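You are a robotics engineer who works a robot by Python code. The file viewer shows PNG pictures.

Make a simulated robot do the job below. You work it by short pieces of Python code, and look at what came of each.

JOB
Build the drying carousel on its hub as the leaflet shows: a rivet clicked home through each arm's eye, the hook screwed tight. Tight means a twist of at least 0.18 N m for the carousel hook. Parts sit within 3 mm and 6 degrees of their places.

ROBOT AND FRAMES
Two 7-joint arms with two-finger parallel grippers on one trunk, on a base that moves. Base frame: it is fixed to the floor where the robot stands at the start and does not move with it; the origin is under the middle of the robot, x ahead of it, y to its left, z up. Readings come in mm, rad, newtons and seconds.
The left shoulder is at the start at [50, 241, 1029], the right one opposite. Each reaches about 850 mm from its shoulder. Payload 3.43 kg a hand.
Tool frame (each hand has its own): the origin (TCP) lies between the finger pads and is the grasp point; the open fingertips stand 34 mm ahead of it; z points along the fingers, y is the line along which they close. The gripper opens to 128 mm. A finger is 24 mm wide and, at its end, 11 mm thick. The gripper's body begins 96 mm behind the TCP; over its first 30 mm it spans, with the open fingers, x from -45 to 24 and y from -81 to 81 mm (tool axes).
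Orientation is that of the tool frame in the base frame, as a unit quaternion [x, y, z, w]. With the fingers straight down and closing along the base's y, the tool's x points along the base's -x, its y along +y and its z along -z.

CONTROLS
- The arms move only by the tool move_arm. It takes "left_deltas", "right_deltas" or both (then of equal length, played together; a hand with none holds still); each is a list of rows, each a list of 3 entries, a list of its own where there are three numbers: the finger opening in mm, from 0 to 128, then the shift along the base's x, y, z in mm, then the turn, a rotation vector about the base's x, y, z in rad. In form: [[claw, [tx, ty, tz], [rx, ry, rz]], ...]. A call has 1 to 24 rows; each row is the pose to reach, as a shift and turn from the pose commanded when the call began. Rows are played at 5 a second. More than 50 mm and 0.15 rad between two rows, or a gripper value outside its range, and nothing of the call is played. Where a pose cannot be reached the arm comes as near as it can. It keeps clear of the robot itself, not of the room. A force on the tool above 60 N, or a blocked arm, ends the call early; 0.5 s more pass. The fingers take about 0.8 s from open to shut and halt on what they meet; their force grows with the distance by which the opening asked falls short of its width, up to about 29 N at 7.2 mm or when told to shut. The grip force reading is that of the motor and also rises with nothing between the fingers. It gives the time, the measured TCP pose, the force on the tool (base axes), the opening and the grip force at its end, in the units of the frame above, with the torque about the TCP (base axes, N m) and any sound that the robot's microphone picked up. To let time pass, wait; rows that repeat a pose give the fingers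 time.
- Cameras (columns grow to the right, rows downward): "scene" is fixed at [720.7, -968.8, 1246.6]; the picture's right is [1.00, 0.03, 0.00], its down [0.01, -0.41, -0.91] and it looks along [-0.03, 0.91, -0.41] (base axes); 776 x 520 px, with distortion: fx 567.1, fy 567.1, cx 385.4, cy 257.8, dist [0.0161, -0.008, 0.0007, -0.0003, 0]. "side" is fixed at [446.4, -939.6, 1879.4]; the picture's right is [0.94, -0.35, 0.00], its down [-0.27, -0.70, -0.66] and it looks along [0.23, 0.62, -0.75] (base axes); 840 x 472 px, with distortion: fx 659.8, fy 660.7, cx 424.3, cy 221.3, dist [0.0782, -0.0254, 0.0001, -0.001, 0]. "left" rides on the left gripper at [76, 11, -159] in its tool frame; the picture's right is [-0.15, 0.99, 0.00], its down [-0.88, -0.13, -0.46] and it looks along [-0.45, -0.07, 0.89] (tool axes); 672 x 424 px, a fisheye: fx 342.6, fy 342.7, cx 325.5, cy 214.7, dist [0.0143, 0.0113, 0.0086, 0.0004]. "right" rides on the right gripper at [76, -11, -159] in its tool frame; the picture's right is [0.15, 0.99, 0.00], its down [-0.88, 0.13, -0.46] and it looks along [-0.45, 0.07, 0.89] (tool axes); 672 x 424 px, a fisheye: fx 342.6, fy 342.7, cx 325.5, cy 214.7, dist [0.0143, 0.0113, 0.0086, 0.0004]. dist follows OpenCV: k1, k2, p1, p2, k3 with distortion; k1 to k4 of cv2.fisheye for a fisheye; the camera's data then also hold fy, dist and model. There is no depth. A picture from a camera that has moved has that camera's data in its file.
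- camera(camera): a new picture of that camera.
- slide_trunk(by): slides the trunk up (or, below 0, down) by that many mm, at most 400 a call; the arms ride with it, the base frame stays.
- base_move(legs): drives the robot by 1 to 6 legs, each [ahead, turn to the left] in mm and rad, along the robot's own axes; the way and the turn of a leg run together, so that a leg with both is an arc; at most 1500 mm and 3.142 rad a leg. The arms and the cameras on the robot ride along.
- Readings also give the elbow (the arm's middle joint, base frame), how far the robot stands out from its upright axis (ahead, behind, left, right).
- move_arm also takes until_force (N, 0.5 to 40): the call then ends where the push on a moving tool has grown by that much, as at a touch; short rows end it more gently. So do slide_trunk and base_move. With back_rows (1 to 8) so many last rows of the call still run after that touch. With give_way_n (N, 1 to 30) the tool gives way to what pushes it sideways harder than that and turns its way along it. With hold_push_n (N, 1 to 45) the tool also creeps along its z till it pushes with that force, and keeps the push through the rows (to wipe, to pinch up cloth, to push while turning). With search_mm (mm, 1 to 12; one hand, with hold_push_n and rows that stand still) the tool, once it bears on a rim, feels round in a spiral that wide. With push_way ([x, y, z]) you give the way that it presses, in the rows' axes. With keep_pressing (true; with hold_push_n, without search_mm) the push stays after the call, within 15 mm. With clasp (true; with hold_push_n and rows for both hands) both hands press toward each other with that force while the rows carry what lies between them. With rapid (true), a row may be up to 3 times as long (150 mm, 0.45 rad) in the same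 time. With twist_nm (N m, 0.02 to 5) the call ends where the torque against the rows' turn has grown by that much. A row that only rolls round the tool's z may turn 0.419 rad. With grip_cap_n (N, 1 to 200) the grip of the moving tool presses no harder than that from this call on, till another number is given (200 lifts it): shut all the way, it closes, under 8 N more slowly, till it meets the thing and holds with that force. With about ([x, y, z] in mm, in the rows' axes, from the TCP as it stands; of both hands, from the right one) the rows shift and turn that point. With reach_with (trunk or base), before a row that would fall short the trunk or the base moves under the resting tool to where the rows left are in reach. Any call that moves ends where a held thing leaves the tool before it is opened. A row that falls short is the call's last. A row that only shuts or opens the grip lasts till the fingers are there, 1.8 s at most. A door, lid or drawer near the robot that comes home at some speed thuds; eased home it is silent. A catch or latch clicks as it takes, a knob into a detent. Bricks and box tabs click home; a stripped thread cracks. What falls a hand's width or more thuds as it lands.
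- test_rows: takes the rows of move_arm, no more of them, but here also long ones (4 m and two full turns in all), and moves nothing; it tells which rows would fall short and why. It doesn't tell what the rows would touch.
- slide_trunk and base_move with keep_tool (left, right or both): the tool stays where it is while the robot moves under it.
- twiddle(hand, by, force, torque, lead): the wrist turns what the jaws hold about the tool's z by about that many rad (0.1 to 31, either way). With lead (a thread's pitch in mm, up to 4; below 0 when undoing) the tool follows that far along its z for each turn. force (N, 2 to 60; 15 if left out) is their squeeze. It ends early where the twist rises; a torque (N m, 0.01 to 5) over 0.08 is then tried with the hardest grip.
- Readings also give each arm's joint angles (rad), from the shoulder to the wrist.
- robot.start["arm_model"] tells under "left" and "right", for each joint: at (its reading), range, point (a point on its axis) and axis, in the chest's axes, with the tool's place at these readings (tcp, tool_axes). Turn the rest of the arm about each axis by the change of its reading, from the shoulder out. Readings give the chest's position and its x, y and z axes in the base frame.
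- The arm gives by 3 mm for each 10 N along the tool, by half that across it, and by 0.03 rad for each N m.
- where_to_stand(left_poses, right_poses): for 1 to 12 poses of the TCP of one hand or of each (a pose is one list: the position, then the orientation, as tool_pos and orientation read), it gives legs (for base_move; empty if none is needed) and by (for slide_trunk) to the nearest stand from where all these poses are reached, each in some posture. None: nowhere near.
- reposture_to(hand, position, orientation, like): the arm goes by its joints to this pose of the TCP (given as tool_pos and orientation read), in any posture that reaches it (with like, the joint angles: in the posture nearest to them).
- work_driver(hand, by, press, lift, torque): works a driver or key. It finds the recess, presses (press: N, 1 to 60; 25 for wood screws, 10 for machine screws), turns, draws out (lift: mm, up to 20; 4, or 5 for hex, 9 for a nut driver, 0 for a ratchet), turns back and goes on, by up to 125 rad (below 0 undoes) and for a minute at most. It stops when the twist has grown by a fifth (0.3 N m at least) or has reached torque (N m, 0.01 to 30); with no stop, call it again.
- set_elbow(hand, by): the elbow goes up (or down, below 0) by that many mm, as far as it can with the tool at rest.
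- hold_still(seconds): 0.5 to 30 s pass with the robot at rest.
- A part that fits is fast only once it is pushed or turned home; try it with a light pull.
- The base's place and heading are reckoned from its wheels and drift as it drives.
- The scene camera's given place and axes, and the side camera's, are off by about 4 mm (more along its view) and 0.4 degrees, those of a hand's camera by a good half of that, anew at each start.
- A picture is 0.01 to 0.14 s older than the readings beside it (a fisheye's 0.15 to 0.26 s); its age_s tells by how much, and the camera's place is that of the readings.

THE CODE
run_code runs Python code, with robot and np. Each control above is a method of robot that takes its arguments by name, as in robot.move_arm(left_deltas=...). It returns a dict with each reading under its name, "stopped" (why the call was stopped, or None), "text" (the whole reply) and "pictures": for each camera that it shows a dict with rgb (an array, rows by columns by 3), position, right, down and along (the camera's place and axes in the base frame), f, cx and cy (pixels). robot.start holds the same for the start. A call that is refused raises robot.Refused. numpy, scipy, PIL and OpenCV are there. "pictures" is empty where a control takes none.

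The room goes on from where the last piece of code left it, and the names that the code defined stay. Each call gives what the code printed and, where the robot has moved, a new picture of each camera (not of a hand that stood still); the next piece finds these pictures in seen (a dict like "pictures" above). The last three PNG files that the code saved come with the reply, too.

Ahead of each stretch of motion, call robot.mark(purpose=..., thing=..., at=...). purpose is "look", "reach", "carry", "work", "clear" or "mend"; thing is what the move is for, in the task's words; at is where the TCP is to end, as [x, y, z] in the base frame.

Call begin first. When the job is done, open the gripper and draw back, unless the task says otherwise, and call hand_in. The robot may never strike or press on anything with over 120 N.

Request:
begin()

```text
The code runs in /workdir/runs/start0.
time_s: 0.0
left_tool_pos: [438.9, 34.1, 1068.2]
left_orientation: [0.0, 1.0, 0.0, 0.0]
left_wrist_force: [-0.1, 0.1, -0.2]
left_torque: [-0.01, 0.0, 0.02]
left_grip_width: 128.0
left_gripper_force: 0.1
left_joint angles: [2.032, 0.175, -1.319, 1.236, -1.215, 2.011, -1.943]
left_elbow: [322.0, 275.4, 1170.8]
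right_tool_pos: [387.1, -329.1, 1137.9]
right_orientation: [0.0, 1.0, 0.0, -0.001]
right_wrist_force: [-0.1, 0.3, 0.1]
right_torque: [-0.02, -0.01, -0.02]
right_grip_width: 128.0
right_gripper_force: 0.1
right_joint angles: [-0.237, 2.463, 0.661, 1.412, -0.717, 1.883, -2.74]
right_elbow: [124.5, -426.5, 1269.1]
trunk travel left (down, up): [-200.0, 201.0]
robot x, y, heading: [-0.1, 1.4, 0.002]
stands out: [484.0, 280.0, 345.0, 499.0]
chest position: [0.6, 0.6, 1029.0]
chest axes: [[1.0, 0.0, 0.0], [0.0, 1.0, 0.0], [0.0, 0.0, 1.0]]
at 0 s; pictures: scene, right, left, side
```

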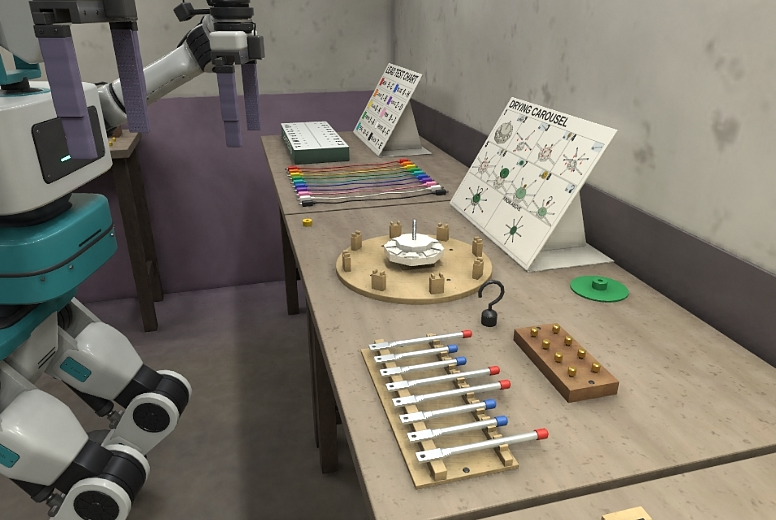

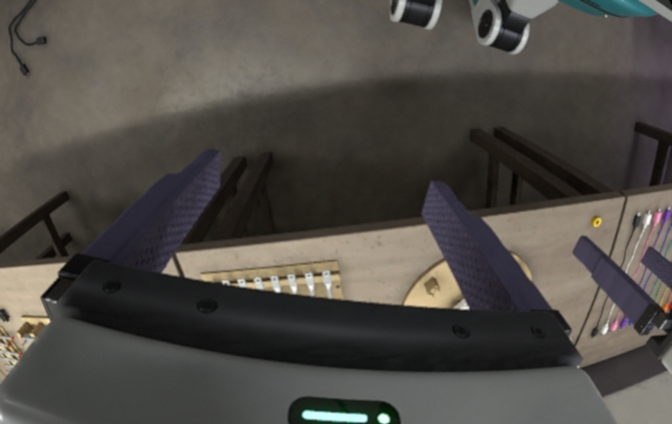

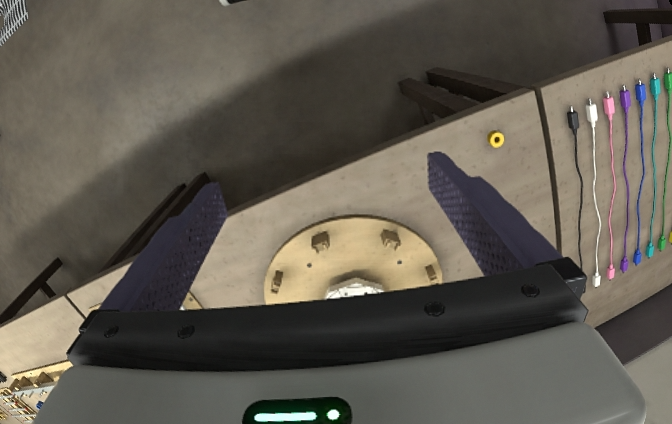

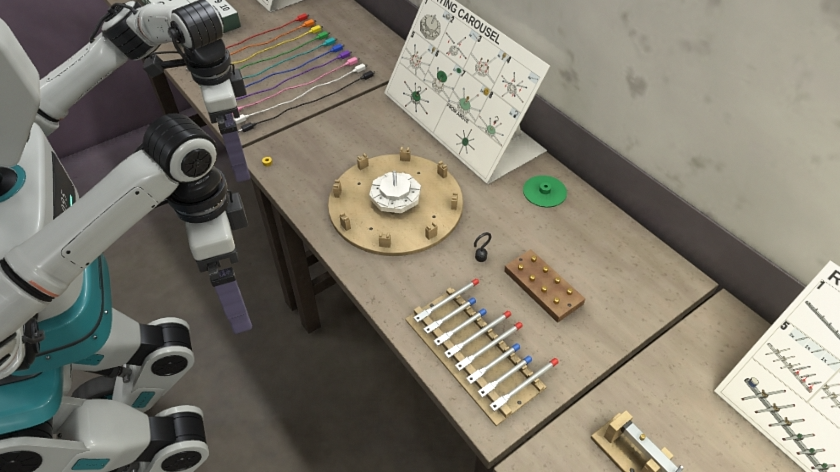

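```python
import cv2, os, json
from PIL import Image
print(robot.start.keys())
P=robot.start['pictures']
for k,v in P.items():
    print(k,{a:b for a,b in v.items() if a!='rgb'}, v['rgb'].shape)
def crop(img,x0,y0,x1,y1,s,name):
    im=Image.fromarray(np.asarray(img)[y0:y1,x0:x1]).resize((int((x1-x0)*s),int((y1-y0)*s)),Image.LANCZOS); im.save(name)
crop(P['scene']['rgb'],440,85,630,280,6,'a.png')
crop(P['side']['rgb'],375,0,560,190,6,'b.png')
print(robot.start['arm_model'])
print(robot.start['text'])
print([m for m in dir(robot) if not m.startswith('_')])
```

```text
dict_keys(['stopped', 'text', 'time_s', 'left_tool_pos', 'left_orientation', 'left_wrist_force', 'left_torque', 'left_grip_width', 'left_gripper_force', 'left_joint angles', 'left_elbow', 'right_tool_pos', 'right_orientation', 'right_wrist_force', 'right_torque', 'right_grip_width', 'right_gripper_force', 'right_joint angles', 'right_elbow', 'trunk travel left (down, up)', 'robot x, y, heading', 'stands out', 'chest position', 'chest axes', 'pictures', 'arm_model'])
scene {'position': array([ 720.7, -968.8, 1246.6]), 'right': array([0.9995, 0.0325, 0.    ]), 'down': array([ 0.0132, -0.4063, -0.9137]), 'along': array([-0.0297,  0.9132, -0.4065]), 'f': 567.1, 'cx': 385.4, 'cy': 257.8, 'fy': 567.1, 'dist': array([ 0.0161, -0.008 ,  0.0007, -0.0003,  0.    ]), 'model': 'radial', 'age_s': 0.08} (520, 776, 3)
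right {'position': array([ 311.4, -339.5, 1296.8]), 'right': array([-0.1472,  0.9891,  0.0019]), 'down': array([0.8809, 0.1302, 0.455 ]), 'along': array([ 0.4498,  0.0686, -0.8904]), 'f': 342.6, 'cx': 325.5, 'cy': 214.7, 'fy': 342.7, 'dist': array([0.0143, 0.0113, 0.0086, 0.0004]), 'model': 'fisheye', 'age_s': 0.178} (424, 672, 3)
left {'position': array([ 364. ,   43.2, 1227.1]), 'right': array([ 0.1472,  0.9891, -0.0013]), 'down': array([ 0.8805, -0.1305,  0.4556]), 'along': array([ 0.4504, -0.0683, -0.8902]), 'f': 342.6, 'cx': 325.5, 'cy': 214.7, 'fy': 342.7, 'dist': array([0.0143, 0.0113, 0.0086, 0.0004]), 'model': 'fisheye', 'age_s': 0.165} (424, 672, 3)
side {'position': array([ 446.4, -939.6, 1879.4]), 'right': array([ 0.9353, -0.3538,  0.    ]), 'down': array([-0.2656, -0.7022, -0.6606]), 'along': array([ 0.2337,  0.6179, -0.7507]), 'f': 659.8, 'cx': 424.3, 'cy': 221.3, 'fy': 660.7, 'dist': array([ 0.0782, -0.0254,  0.0001, -0.001 ,  0.    ]), 'model': 'radial', 'age_s': 0.047} (472, 840, 3)
{'left': {'at': [2.03069, 0.17488, -1.31895, 1.23569, -1.21545, 2.00992, -1.94185], 'range': [[-1.15192, 2.96706], [-0.40143, 2.56563], [-2.56563, 2.56563], [0.03491, 2.51327], [-2.86234, 2.86234], [-2.00713, 2.00713], [-3.00197, 3.00197]], 'point': [[50.0, 176.8, 0.0], [50.0, 241.2, 0.0], [132.1, 257.3, 40.7], [324.4, 276.0, 141.5], [372.3, 204.6, 188.6], [439.2, 32.5, 275.4], [439.2, 32.5, 220.4]], 'axis': [[0.0, -1.0, 0.0], [-0.4439, 0.0, 0.8961], [-0.8824, -0.1739, -0.4372], [0.4688, -0.2454, -0.8486], [-0.3283, 0.8434, -0.4253], [0.9319, 0.3627, 0.0], [0.0, 0.0001, 1.0]], 'slides': [False, False, False, False, False, False, False], 'tcp': [439.2, 32.5, 39.4], 'tool_axes': [[-1.0, -0.0001, 0.0], [-0.0001, 1.0, -0.0001], [0.0, -0.0001, -1.0]]}, 'right': {'at': [-0.23667, 2.46196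, 0.66148, 1.41145, -0.71803, 1.88356, -2.74052], 'range': [[-1.15192, 2.96706], [-0.40143, 2.56563], [-2.56563, 2.56563], [0.03491, 2.51327], [-2.86234, 2.86234], [-2.00713, 2.00713], [-3.00197, 3.00197]], 'point': [[50.0, -176.7, 0.0], [50.0, -241.1, 0.0], [67.0, -299.6, 70.3], [123.7, -426.4, 238.2], [208.6, -404.6, 282.1], [387.3, -328.7, 344.9], [387.3, -328.7, 289.9]], 'axis': [[0.0, -1.0, 0.0], [-0.9721, 0.0, 0.2345], [0.1824, -0.6285, 0.7561], [-0.4809, 0.6138, 0.6261], [0.8757, 0.372, 0.3079], [-0.3911, 0.9204, 0.0003], [0.0001, 0.0003, -1.0]], 'slides': [False, False, False, False, False, False, False], 'tcp': [387.3, -328.7, 108.9], 'tool_axes': [[-1.0, -0.0007, -0.0001], [-0.0007, 1.0, 0.0003], [0.0001, 0.0003, -1.0]]}}
time_s: 0.0
left_tool_pos: [438.9, 34.1, 1068.2]
left_orientation: [0.0, 1.0, 0.0, 0.0]
left_wrist_force: [-0.1, 0.1, -0.2]
left_torque: [-0.01, 0.0, 0.02]
left_grip_width: 128.0
left_gripper_force: 0.1
left_joint angles: [2.032, 0.175, -1.319, 1.236, -1.215, 2.011, -1.943]
left_elbow: [322.0, 275.4, 1170.8]
right_tool_pos: [387.1, -329.1, 1137.9]
right_orientation: [0.0, 1.0, 0.0, -0.001]
right_wrist_force: [-0.1, 0.3, 0.1]
right_torque: [-0.02, -0.01, -0.02]
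right_grip_width: 128.0
right_gripper_force: 0.1
right_joint angles: [-0.237, 2.463, 0.661, 1.412, -0.717, 1.883, -2.74]
right_elbow: [124.5, -426.5, 1269.1]
trunk travel left (down, up): [-200.0, 201.0]
robot x, y, heading: [-0.1, 1.4, 0.002]
stands out: [484.0, 280.0, 345.0, 499.0]
chest position: [0.6, 0.6, 1029.0]
chest axes: [[1.0, 0.0, 0.0], [0.0, 1.0, 0.0], [0.0, 0.0, 1.0]]
['Refused', 'start']
at 0 s; pictures: a.png, b.png
```

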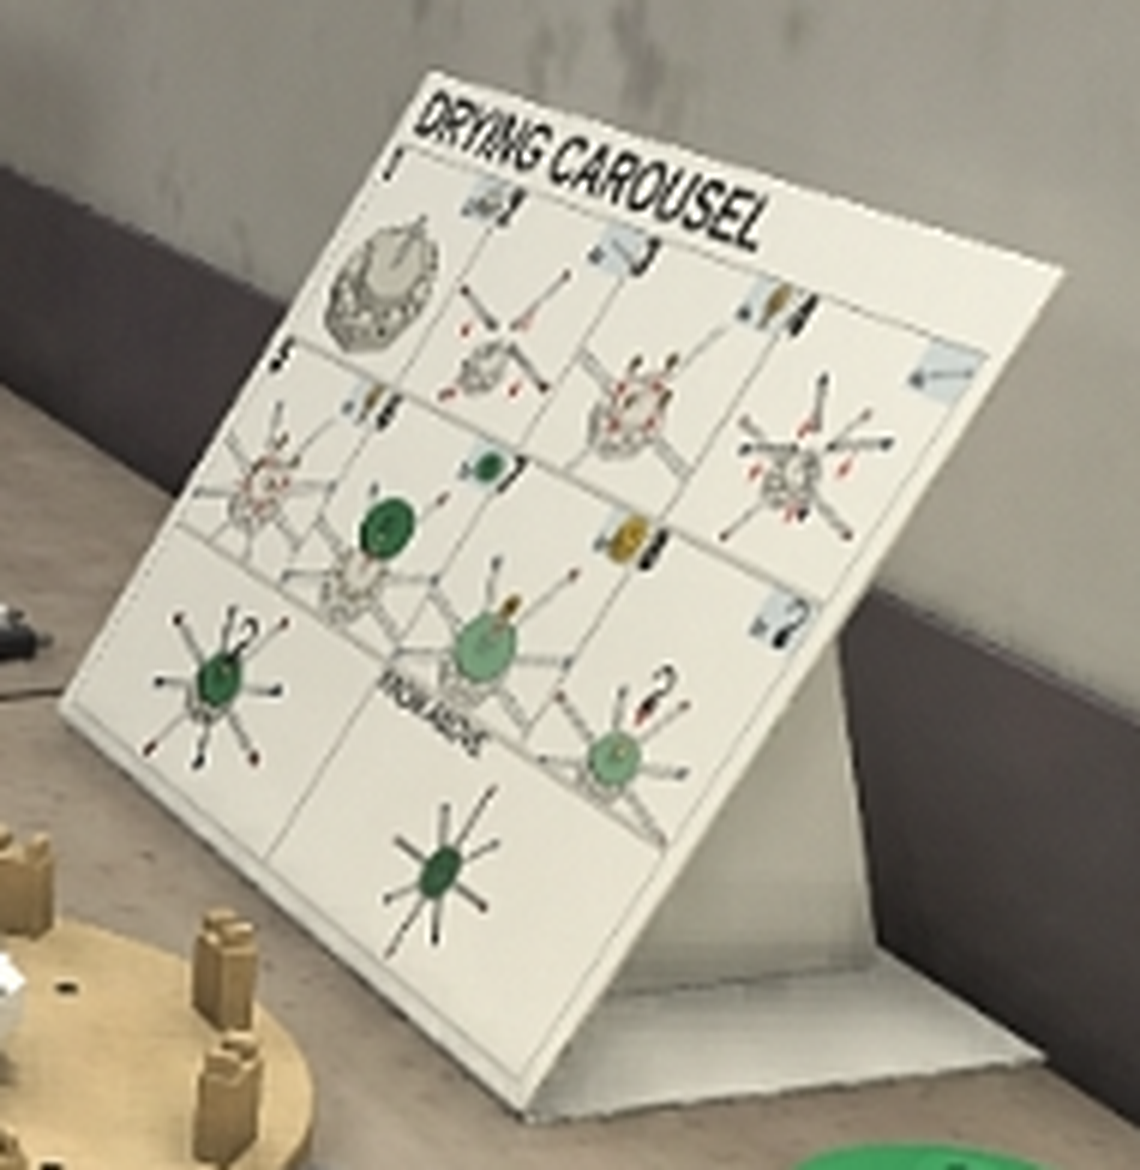

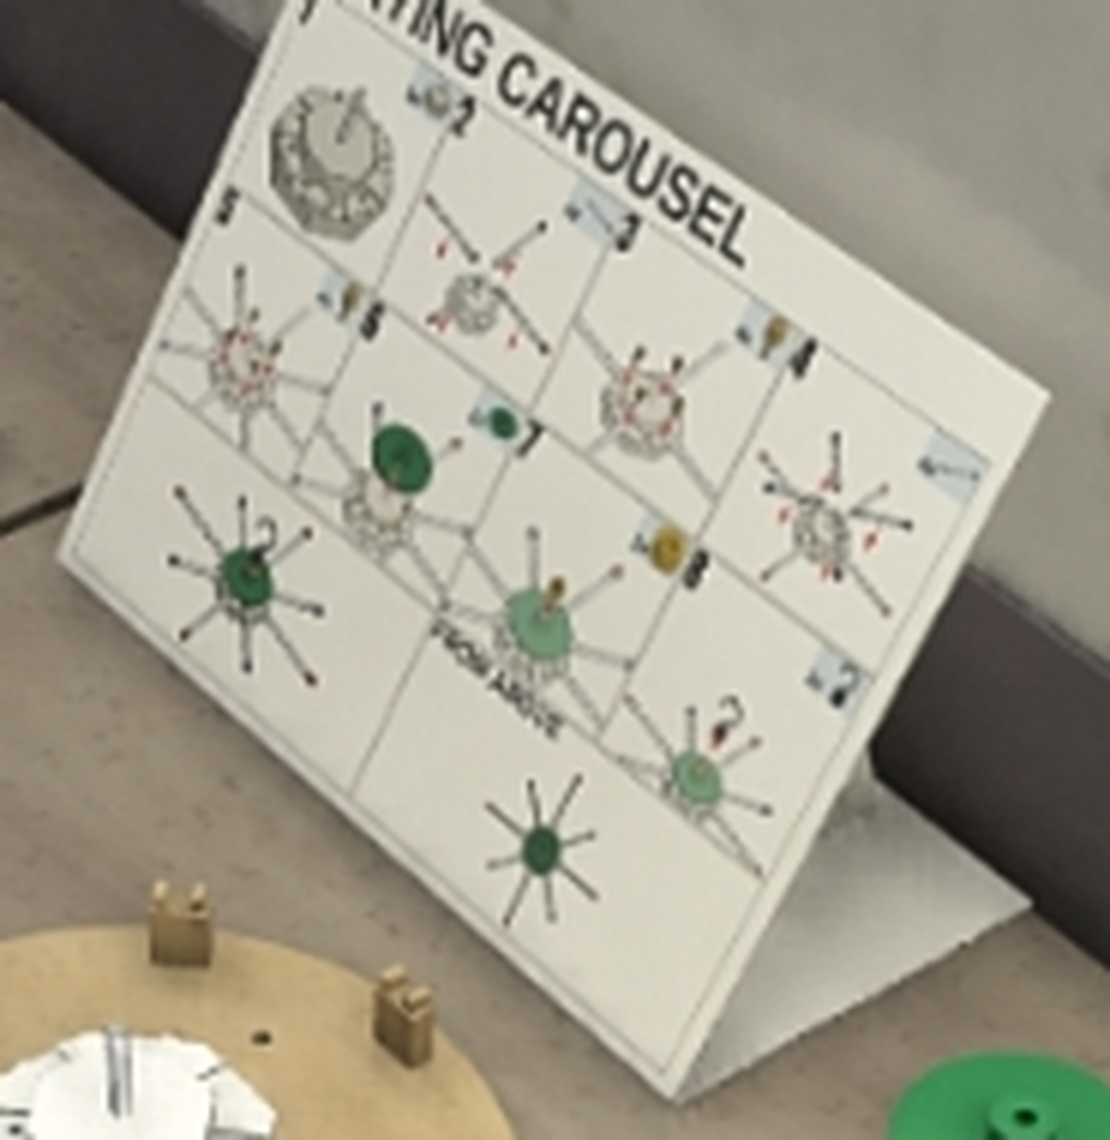

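```python
crop(P['scene']['rgb'],325,205,515,335,7,'a.png')
crop(P['side']['rgb'],320,135,500,275,7,'b.png')
crop(P['scene']['rgb'],350,265,640,495,5,'c.png')
```

```text
at 0 s; pictures: a.png, b.png, c.png
```

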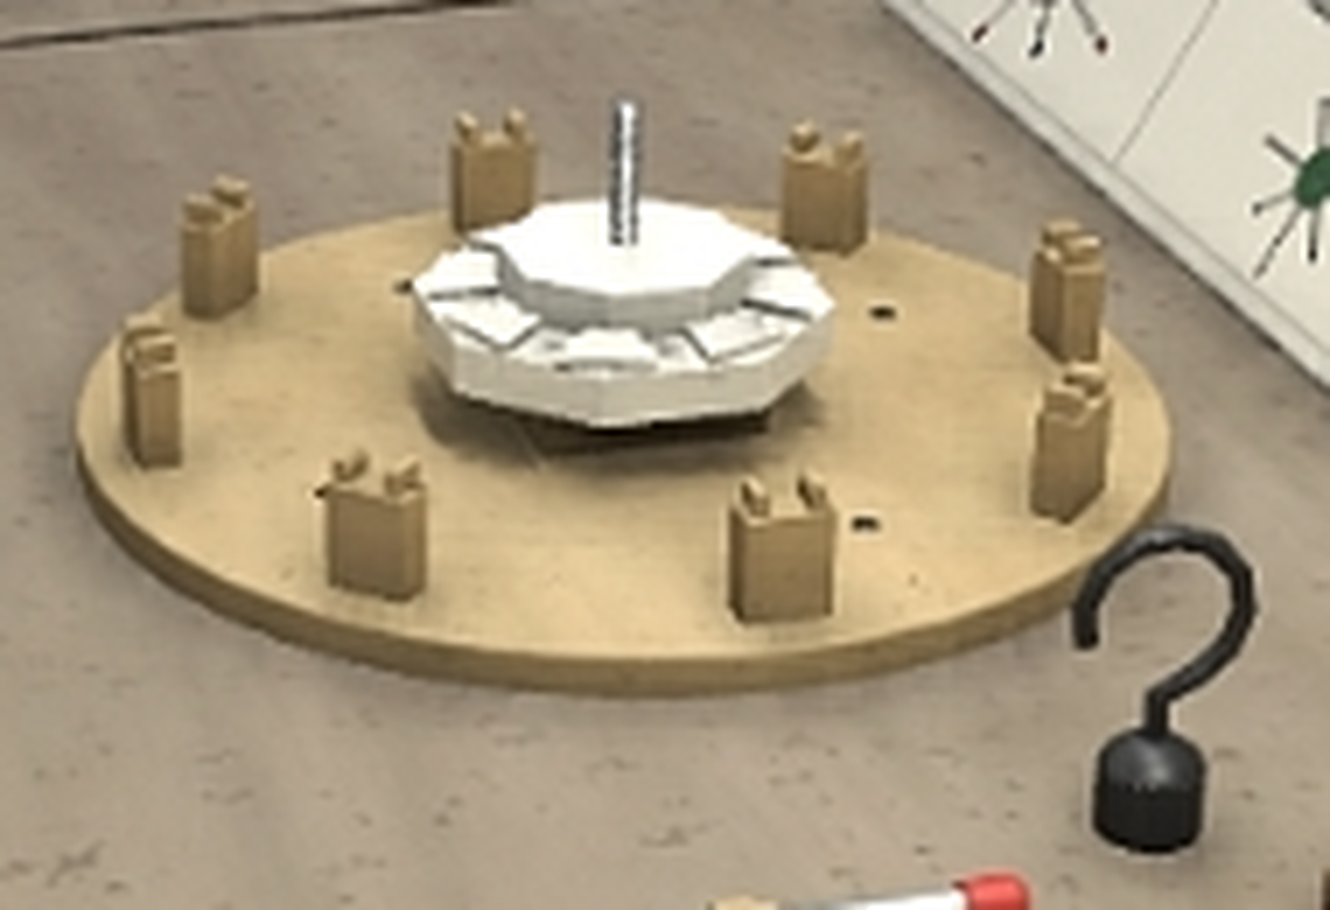

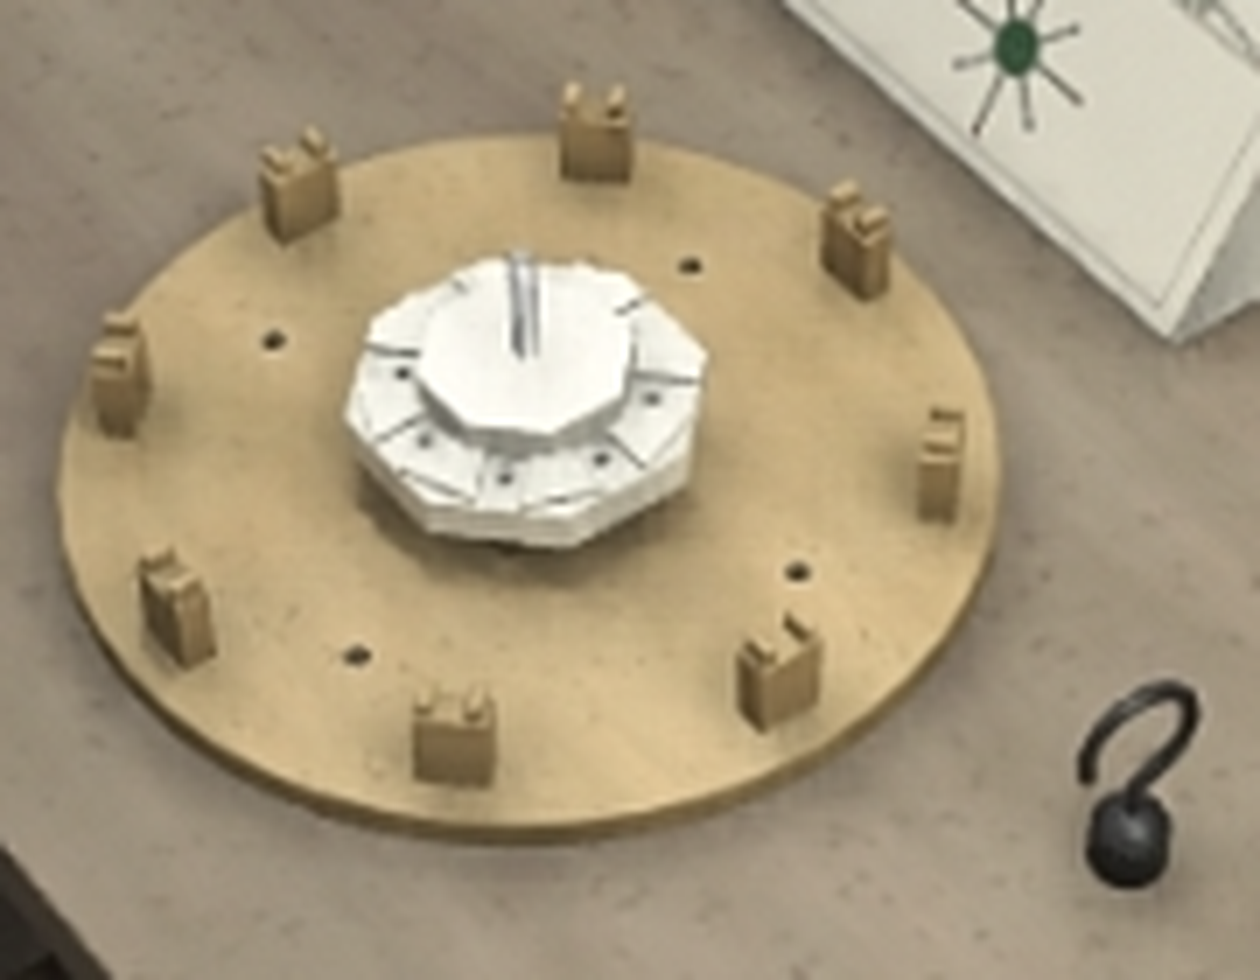

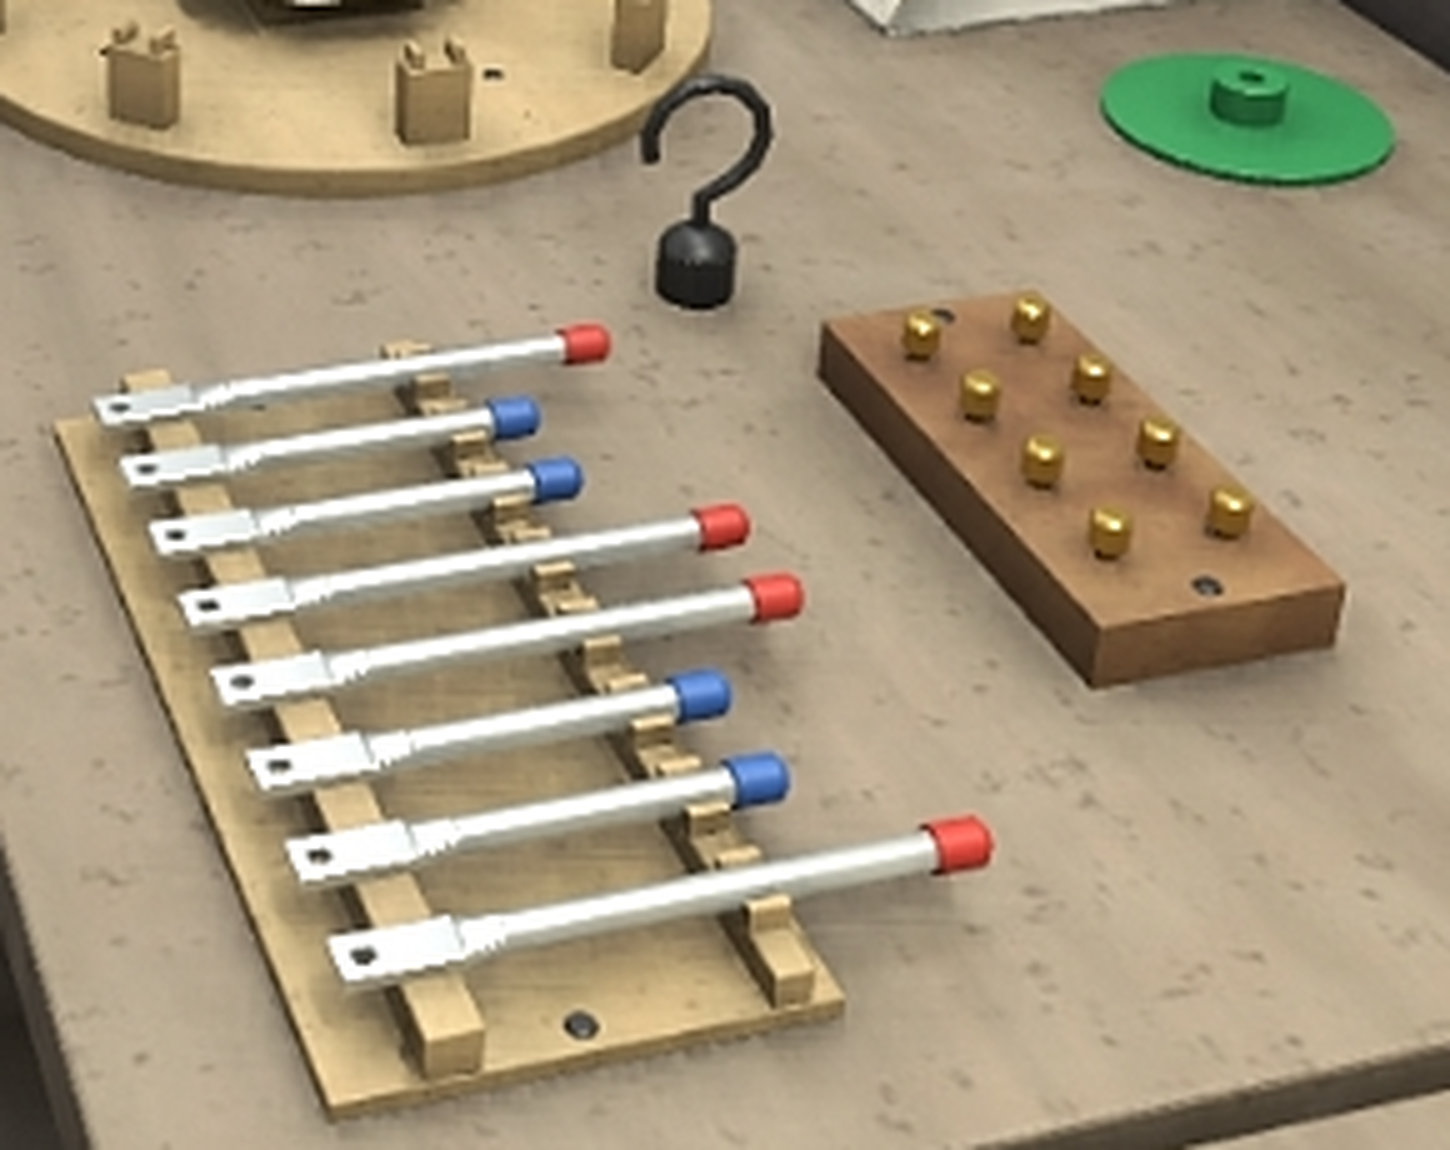

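```python
lib = r'''
import numpy as np, cv2
from PIL import Image, ImageDraw
from scipy.spatial.transform import Rotation as Rot
def camR(c):
    M=np.array([c['right'],c['down'],c['along']],float)
    U,S,V=np.linalg.svd(M); return U@V
def Kof(c): return np.array([[c['f'],0,c['cx']],[0,c.get('fy',c['f']),c['cy']],[0,0,1.]])
def proj(c,X):
    X=np.asarray(X,float); one=X.ndim==1; X=X.reshape(-1,3)
    q=(X-np.asarray(c['position']))@camR(c).T
    d=np.asarray(c['dist'],float)
    if c['model']=='fisheye':
        r=np.hypot(q[:,0],q[:,1])+1e-12; th=np.arctan2(r,q[:,2])
        td=th*(1+d[0]*th**2+d[1]*th**4+d[2]*th**6+d[3]*th**8)
        x=q[:,0]/r*td; y=q[:,1]/r*td
    else:
        a=q[:,0]/q[:,2]; b=q[:,1]/q[:,2]; r2=a*a+b*b
        k=1+d[0]*r2+d[1]*r2**2+d[4]*r2**3
        x=a*k+2*d[2]*a*b+d[3]*(r2+2*a*a); y=b*k+d[2]*(r2+2*b*b)+2*d[3]*a*b
    uv=np.stack([c['f']*x+c['cx'],c.get('fy',c['f'])*y+c['cy']],1)
    return uv[0] if one else uv
def ray(c,uv):
    p=np.array(uv,float).reshape(-1,1,2)
    if c['model']=='fisheye':
        d=np.asarray(c['dist'],float)
        x=(p[0,0,0]-c['cx'])/c['f']; y=(p[0,0,1]-c['cy'])/c['fy']; td=np.hypot(x,y)+1e-12; th=td
        for i in range(30): th=td/(1+d[0]*th**2+d[1]*th**4+d[2]*th**6+d[3]*th**8)
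        v=np.array([x/td*np.sin(th),y/td*np.sin(th),np.cos(th)])
    else:
        n=cv2.undistortPoints(p,Kof(c),np.asarray(c['dist'],float))[0,0]; v=np.array([n[0],n[1],1.])
    v=camR(c).T@v; return v/np.linalg.norm(v)
def onz(c,uv,z):
    v=ray(c,uv); o=np.asarray(c['position'],float); return o+v*(z-o[2])/v[2]
def tri(obs):
    A=np.zeros((3,3)); b=np.zeros(3)
    for c,uv in obs:
        v=ray(c,uv); M=np.eye(3)-np.outer(v,v); A+=M; b+=M@np.asarray(c['position'],float)
    X=np.linalg.solve(A,b)
    return X,[np.round(proj(c,X)-np.array(uv),2) for c,uv in obs]
def crop(img,x0,y0,x1,y1,s,name,pts=None,gam=1.0):
    a=np.asarray(img)[y0:y1,x0:x1]
    if gam!=1: a=(255*(a/255.)**gam).astype(np.uint8)
    im=Image.fromarray(a).resize((int(a.shape[1]*s),int(a.shape[0]*s)),Image.BICUBIC)
    if pts is not None:
        d=ImageDraw.Draw(im)
        for u,v in np.reshape(pts,(-1,2)):
            x=(u+.5-x0)*s; y=(v+.5-y0)*s; d.ellipse([x-2,y-2,x+2,y+2],fill=(255,0,255))
    im.save(name); return im
def uc(x,y,x0,y0,s): return (x0+x/s-.5,y0+y/s-.5)
def ortho(c,xc,yc,z,w,h,res,ang=0.):
    # view from above; picture up = +x (turned by ang), picture left = +y
    n=int(w/res); m=int(h/res)
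    j,i=np.meshgrid(np.arange(n),np.arange(m))
    a=-(i-m/2+.5)*res; b=-(j-n/2+.5)*res
    X=np.stack([xc+a*np.cos(ang)-b*np.sin(ang),yc+a*np.sin(ang)+b*np.cos(ang),np.full(a.shape,z)],-1).reshape(-1,3)
    uv=proj(c,X).reshape(m,n,2).astype(np.float32)
    return cv2.remap(np.ascontiguousarray(c['rgb']),uv[...,0],uv[...,1],cv2.INTER_CUBIC)
def planeview(c,O,ex,ey,w,h,res):
    n=int(w/res); m=int(h/res)
    j,i=np.meshgrid(np.arange(n),np.arange(m))
    X=np.asarray(O,float)+((j-n/2+.5)*res)[...,None]*np.asarray(ex,float)+((i-m/2+.5)*res)[...,None]*np.asarray(ey,float)
    uv=proj(c,X.reshape(-1,3)).reshape(m,n,2).astype(np.float32)
    return cv2.remap(np.ascontiguousarray(c['rgb']),uv[...,0],uv[...,1],cv2.INTER_CUBIC)
'''
open('lib.py','w').write(lib); exec(lib)
np.set_printoptions(precision=2,suppress=True,linewidth=160)
crop(P['side']['rgb'],395,165,605,435,5,'a.png')
crop(P['side']['rgb'],250,145,290,175,10,'b.png')
crop(P['scene']['rgb'],290,205,330,235,10,'c.png')
```

```text
at 0 s; pictures: a.png, b.png, c.png
```

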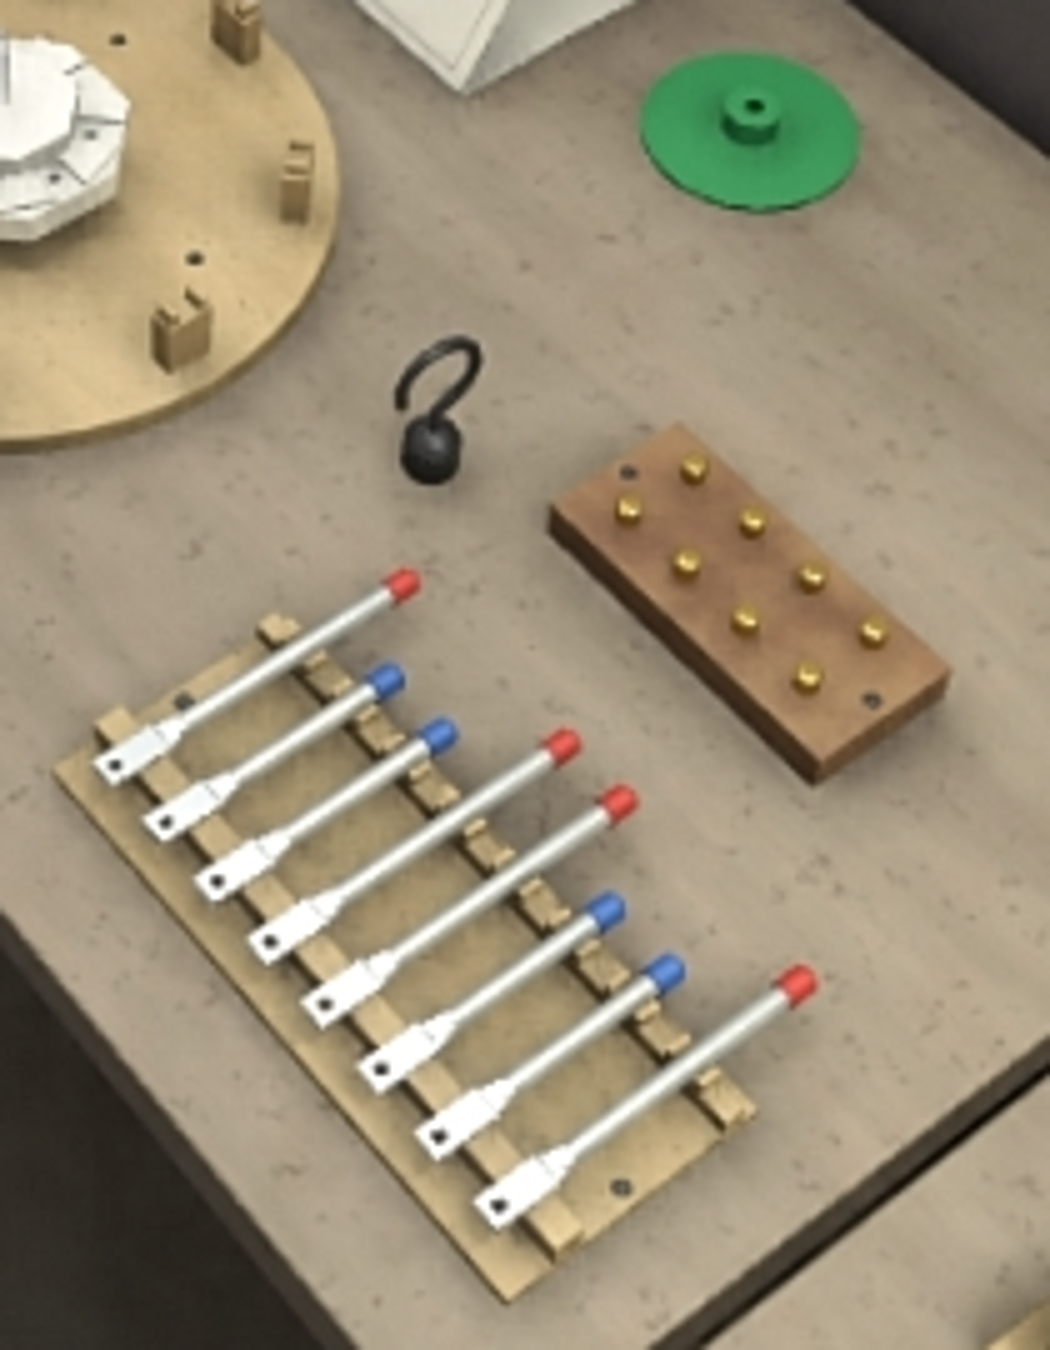

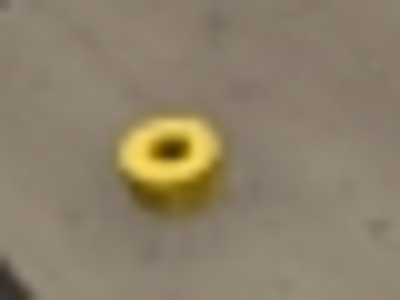

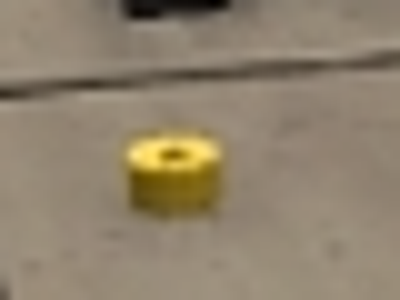

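```python
SC,SD=P['scene'],P['side']
s1=lambda x,y:uc(x,y,350,265,5)
d1=lambda x,y:uc(x,y,395,165,5)
s2=lambda x,y:uc(x,y,325,205,7)
d2=lambda x,y:uc(x,y,320,135,7)
pairs={}
for i,(a,b) in enumerate(zip([(119,408),(146,469),(176,535),(208,606),(241,682),(279,765),(319,856),(363,955)],[(115,765),(166,822),(217,881),(270,941),(325,1004),(381,1069),(439,1136),(499,1205)])): pairs['eye%d'%i]=(s1(*a),d1(*b))
for i,(a,b) in enumerate(zip([(585,343),(514,416),(556,478),(722,525),(775,596),(702,694),(758,777),(960,842)],[(403,584),(387,680),(439,736),(562,745),(619,803),(607,910),(666,972),(797,984)])): pairs['cap%d'%i]=(s1(*a),d1(*b))
for i,(a,b) in enumerate(zip([(921,334),(980,394),(1042,460),(1109,530),(1030,317),(1092,377),(1158,441),(1230,511)],[(628,509),(686,564),(746,620),(808,678),(694,468),(752,522),(812,577),(874,633)])): pairs['riv%d'%i]=(s1(*a),d1(*b))
pairs['rscr0']=(s1(943,316),d1(629,472)); pairs['rscr1']=(s1(1207,586),d1(872,700))
pairs['ascr1']=(s1(581,1025),d1(622,1188))
pairs['cover']=(s1(1251,78),d1(755,106))
pairs['coverdisc']=(s1(1248,116),d1(750,129))
pairs['ring']=(uc(173,155,290,205,10),uc(170,150,250,145,10))
pairs['studtop']=(s2(626,101),d2(521,254))
pairs['studbot']=(s2(623,243),d2(524,355))
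pairs['j0']=(s2(882,313),d2(690,265)); pairs['j1']=(s2(864,523),d2(797,571)); pairs['j2']=(s2(322,492),d2(357,656)); pairs['j3']=(s2(405,287),d2(274,340))
pairs['hooktip']=(s2(1086,645),d2(1088,780)); pairs['hookneck']=(s2(1155,733),d2(1134,803))
pairs['boardc']=(s1(331,1106),d1(507,1297))
pairs['blockc']=(s1(1101,627),d1(821,765)); pairs['blockc2']=(s1(1344,584),d1(951,672));pairs['blockb']=(s1(1095,688),d1(816,786))
T0={}
for k,(a,b) in pairs.items():
    X,e=tri([(SC,a),(SD,b)]); T0[k]=X; print(k,X,e)
```

```text
eye0 [ 681.73 -278.65  801.25] [array([ 0.56, -0.29]), array([-0.34,  0.33])]
eye1 [ 690.87 -309.68  801.7 ] [array([ 0.62, -0.32]), array([-0.36,  0.35])]
eye2 [ 699.93 -340.05  801.39] [array([ 0.45, -0.24]), array([-0.26,  0.26])]
eye3 [ 709.09 -370.37  801.19] [array([ 0.42, -0.22]), array([-0.23,  0.23])]
eye4 [ 717.91 -401.77  802.06] [array([ 0.41, -0.22]), array([-0.22,  0.22])]
eye5 [ 726.97 -432.55  802.17] [array([ 0.17, -0.09]), array([-0.09,  0.09])]
eye6 [ 735.9  -463.47  802.36] [array([ 0.09, -0.05]), array([-0.04,  0.04])]
eye7 [ 744.87 -494.39  802.72] [array([-0.02,  0.01]), array([ 0.01, -0.01])]
cap0 [ 819.01 -239.85  802.05] [array([ 0.95, -0.39]), array([-0.61,  0.44])]
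cap1 [ 794.72 -280.13  802.05] [array([ 0.83, -0.37]), array([-0.52,  0.4 ])]
cap2 [ 803.55 -311.01  802.08] [array([ 0.62, -0.27]), array([-0.38,  0.29])]
cap3 [ 846.1  -331.5   802.12] [array([ 0.77, -0.3 ]), array([-0.47,  0.32])]
cap4 [ 855.06 -362.91  802.52] [array([ 0.73, -0.28]), array([-0.43,  0.29])]
cap5 [ 830.72 -402.88  802.32] [array([ 0.54, -0.22]), array([-0.31,  0.23])]
cap6 [ 839.36 -433.97  803.15] [array([ 0.46, -0.19]), array([-0.26,  0.19])]
cap7 [ 881.54 -455.14  803.66] [array([ 0.49, -0.17]), array([-0.27,  0.17])]
riv0 [ 917.35 -241.54  808.24] [array([ 1.16, -0.4 ]), array([-0.76,  0.44])]
riv1 [ 926.73 -275.03  808.99] [array([ 1.03, -0.34]), array([-0.66,  0.37])]
riv2 [ 936.18 -308.01  809.18] [array([ 1.16, -0.36]), array([-0.72,  0.39])]
riv3 [ 945.28 -341.59  810.21] [array([ 1.27, -0.37]), array([-0.77,  0.4 ])]
riv4 [ 951.26 -232.85  809.56] [array([ 1.29, -0.41]), array([-0.85,  0.45])]
riv5 [ 960.65 -265.97  809.72] [array([ 1.21, -0.36]), array([-0.78,  0.4 ])]
riv6 [ 969.93 -299.08  810.18] [array([ 1.25, -0.35]), array([-0.79,  0.38])]
riv7 [ 979.69 -331.56  810.02] [array([ 1.34, -0.35]), array([-0.82,  0.38])]
rscr0 [ 929.04 -220.19  801.81] [array([ 1.17, -0.39]), array([-0.77,  0.44])]
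rscr1 [ 967.3  -355.27  802.98] [array([ 1.07, -0.29]), array([-0.64,  0.31])]
ascr1 [ 792.28 -497.64  787.79] [array([ 0.04, -0.02]), array([-0.02,  0.02])]
cover [1075.53  -48.9   800.37] [array([ 1.83, -0.52]), array([-1.31,  0.58])]
coverdisc [1076.44  -48.15  784.64] [array([ 1.47, -0.41]), array([-1.04,  0.47])]
ring [500.16 269.8  790.83] [array([ 1.33, -0.66]), array([-1.08,  0.99])]
studtop [744.52  40.81 879.66] [array([ 1.47, -0.65]), array([-1.13,  0.83])]
studbot [743.71  37.78 839.2 ] [array([ 1.04, -0.46]), array([-0.79,  0.59])]
j0 [821.83 101.34 792.73] [array([ 1.4 , -0.59]), array([-1.08,  0.75])]
j1 [806.36 -39.05 792.83] [array([ 1.2 , -0.51]), array([-0.87,  0.62])]
j2 [665.24 -24.61 793.08] [array([ 1.51, -0.74]), array([-1.08,  0.95])]
j3 [681.68 116.64 792.64] [array([ 1.25, -0.59]), array([-0.96,  0.79])]
hooktip [ 844.47 -176.13  830.03] [array([ 1.1 , -0.43]), array([-0.75,  0.5 ])]
hookneck [ 862.71 -171.24  805.34] [array([ 1.33, -0.52]), array([-0.9 ,  0.59])]
boardc [ 738.17 -518.42  784.19] [array([ 0.16, -0.1 ]), array([-0.08,  0.09])]
blockc [ 934.33 -375.44  804.3 ] [array([ 0.71, -0.21]), array([-0.42,  0.22])]
blockc2 [1001.93 -355.11  804.36] [array([ 1.07, -0.25]), array([-0.64,  0.27])]
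blockb [ 936.87 -372.33  783.23] [array([ 1.12, -0.33]), array([-0.66,  0.36])]
at 0 s; pictures: none, as the robot has not moved
```

```python
s3=lambda x,y:uc(x,y,440,85,6); d3=lambda x,y:uc(x,y,375,0,6)
BL,e=tri([(SC,s3(58,712)),(SD,d3(56,558))]);print(BL,e)
BR,e=tri([(SC,s3(522,1112)),(SD,d3(676,1102))]);print(BR,e)
TR,e=tri([(SC,s3(1064,268)),(SD,d3(1050,395))]);print(TR,e)
ex=(BR-BL)/np.linalg.norm(BR-BL); ey=(BR-TR)/np.linalg.norm(BR-TR); print(ex,ey,np.linalg.norm(BR-BL),np.linalg.norm(BR-TR))
LO=(BL+TR)/2
def avgpic(cam,n=6):
    ps=[robot.camera(camera=cam)['pictures'][cam] for i in range(n)]
    c=dict(ps[-1]); c['rgb']=np.mean([p['rgb'].astype(float) for p in ps],0).round().astype(np.uint8); return c
Image.fromarray(planeview(SC,LO,ex,ey,400,280,0.3)).save('a.png')
Image.fromarray(planeview(SD,LO,ex,ey,400,280,0.3)).save('b.png')
Image.fromarray(ortho(SD,700,-100,782,1200,1000,1.0)).save('c.png')
```

```text
[843.09 422.49 784.94] [array([ 1.56, -0.67]), array([-1.35,  0.92])]
[960.06  15.34 788.77] [array([ 1.74, -0.62]), array([-1.29,  0.74])]
[1102.66   60.72 1046.12] [array([ 2.21, -0.75]), array([-1.72,  0.71])]
[ 0.28 -0.96  0.01] [-0.48 -0.15 -0.86] 423.6443277775355 297.69487330470656
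at 0 s; pictures: a.png, b.png, c.png
```

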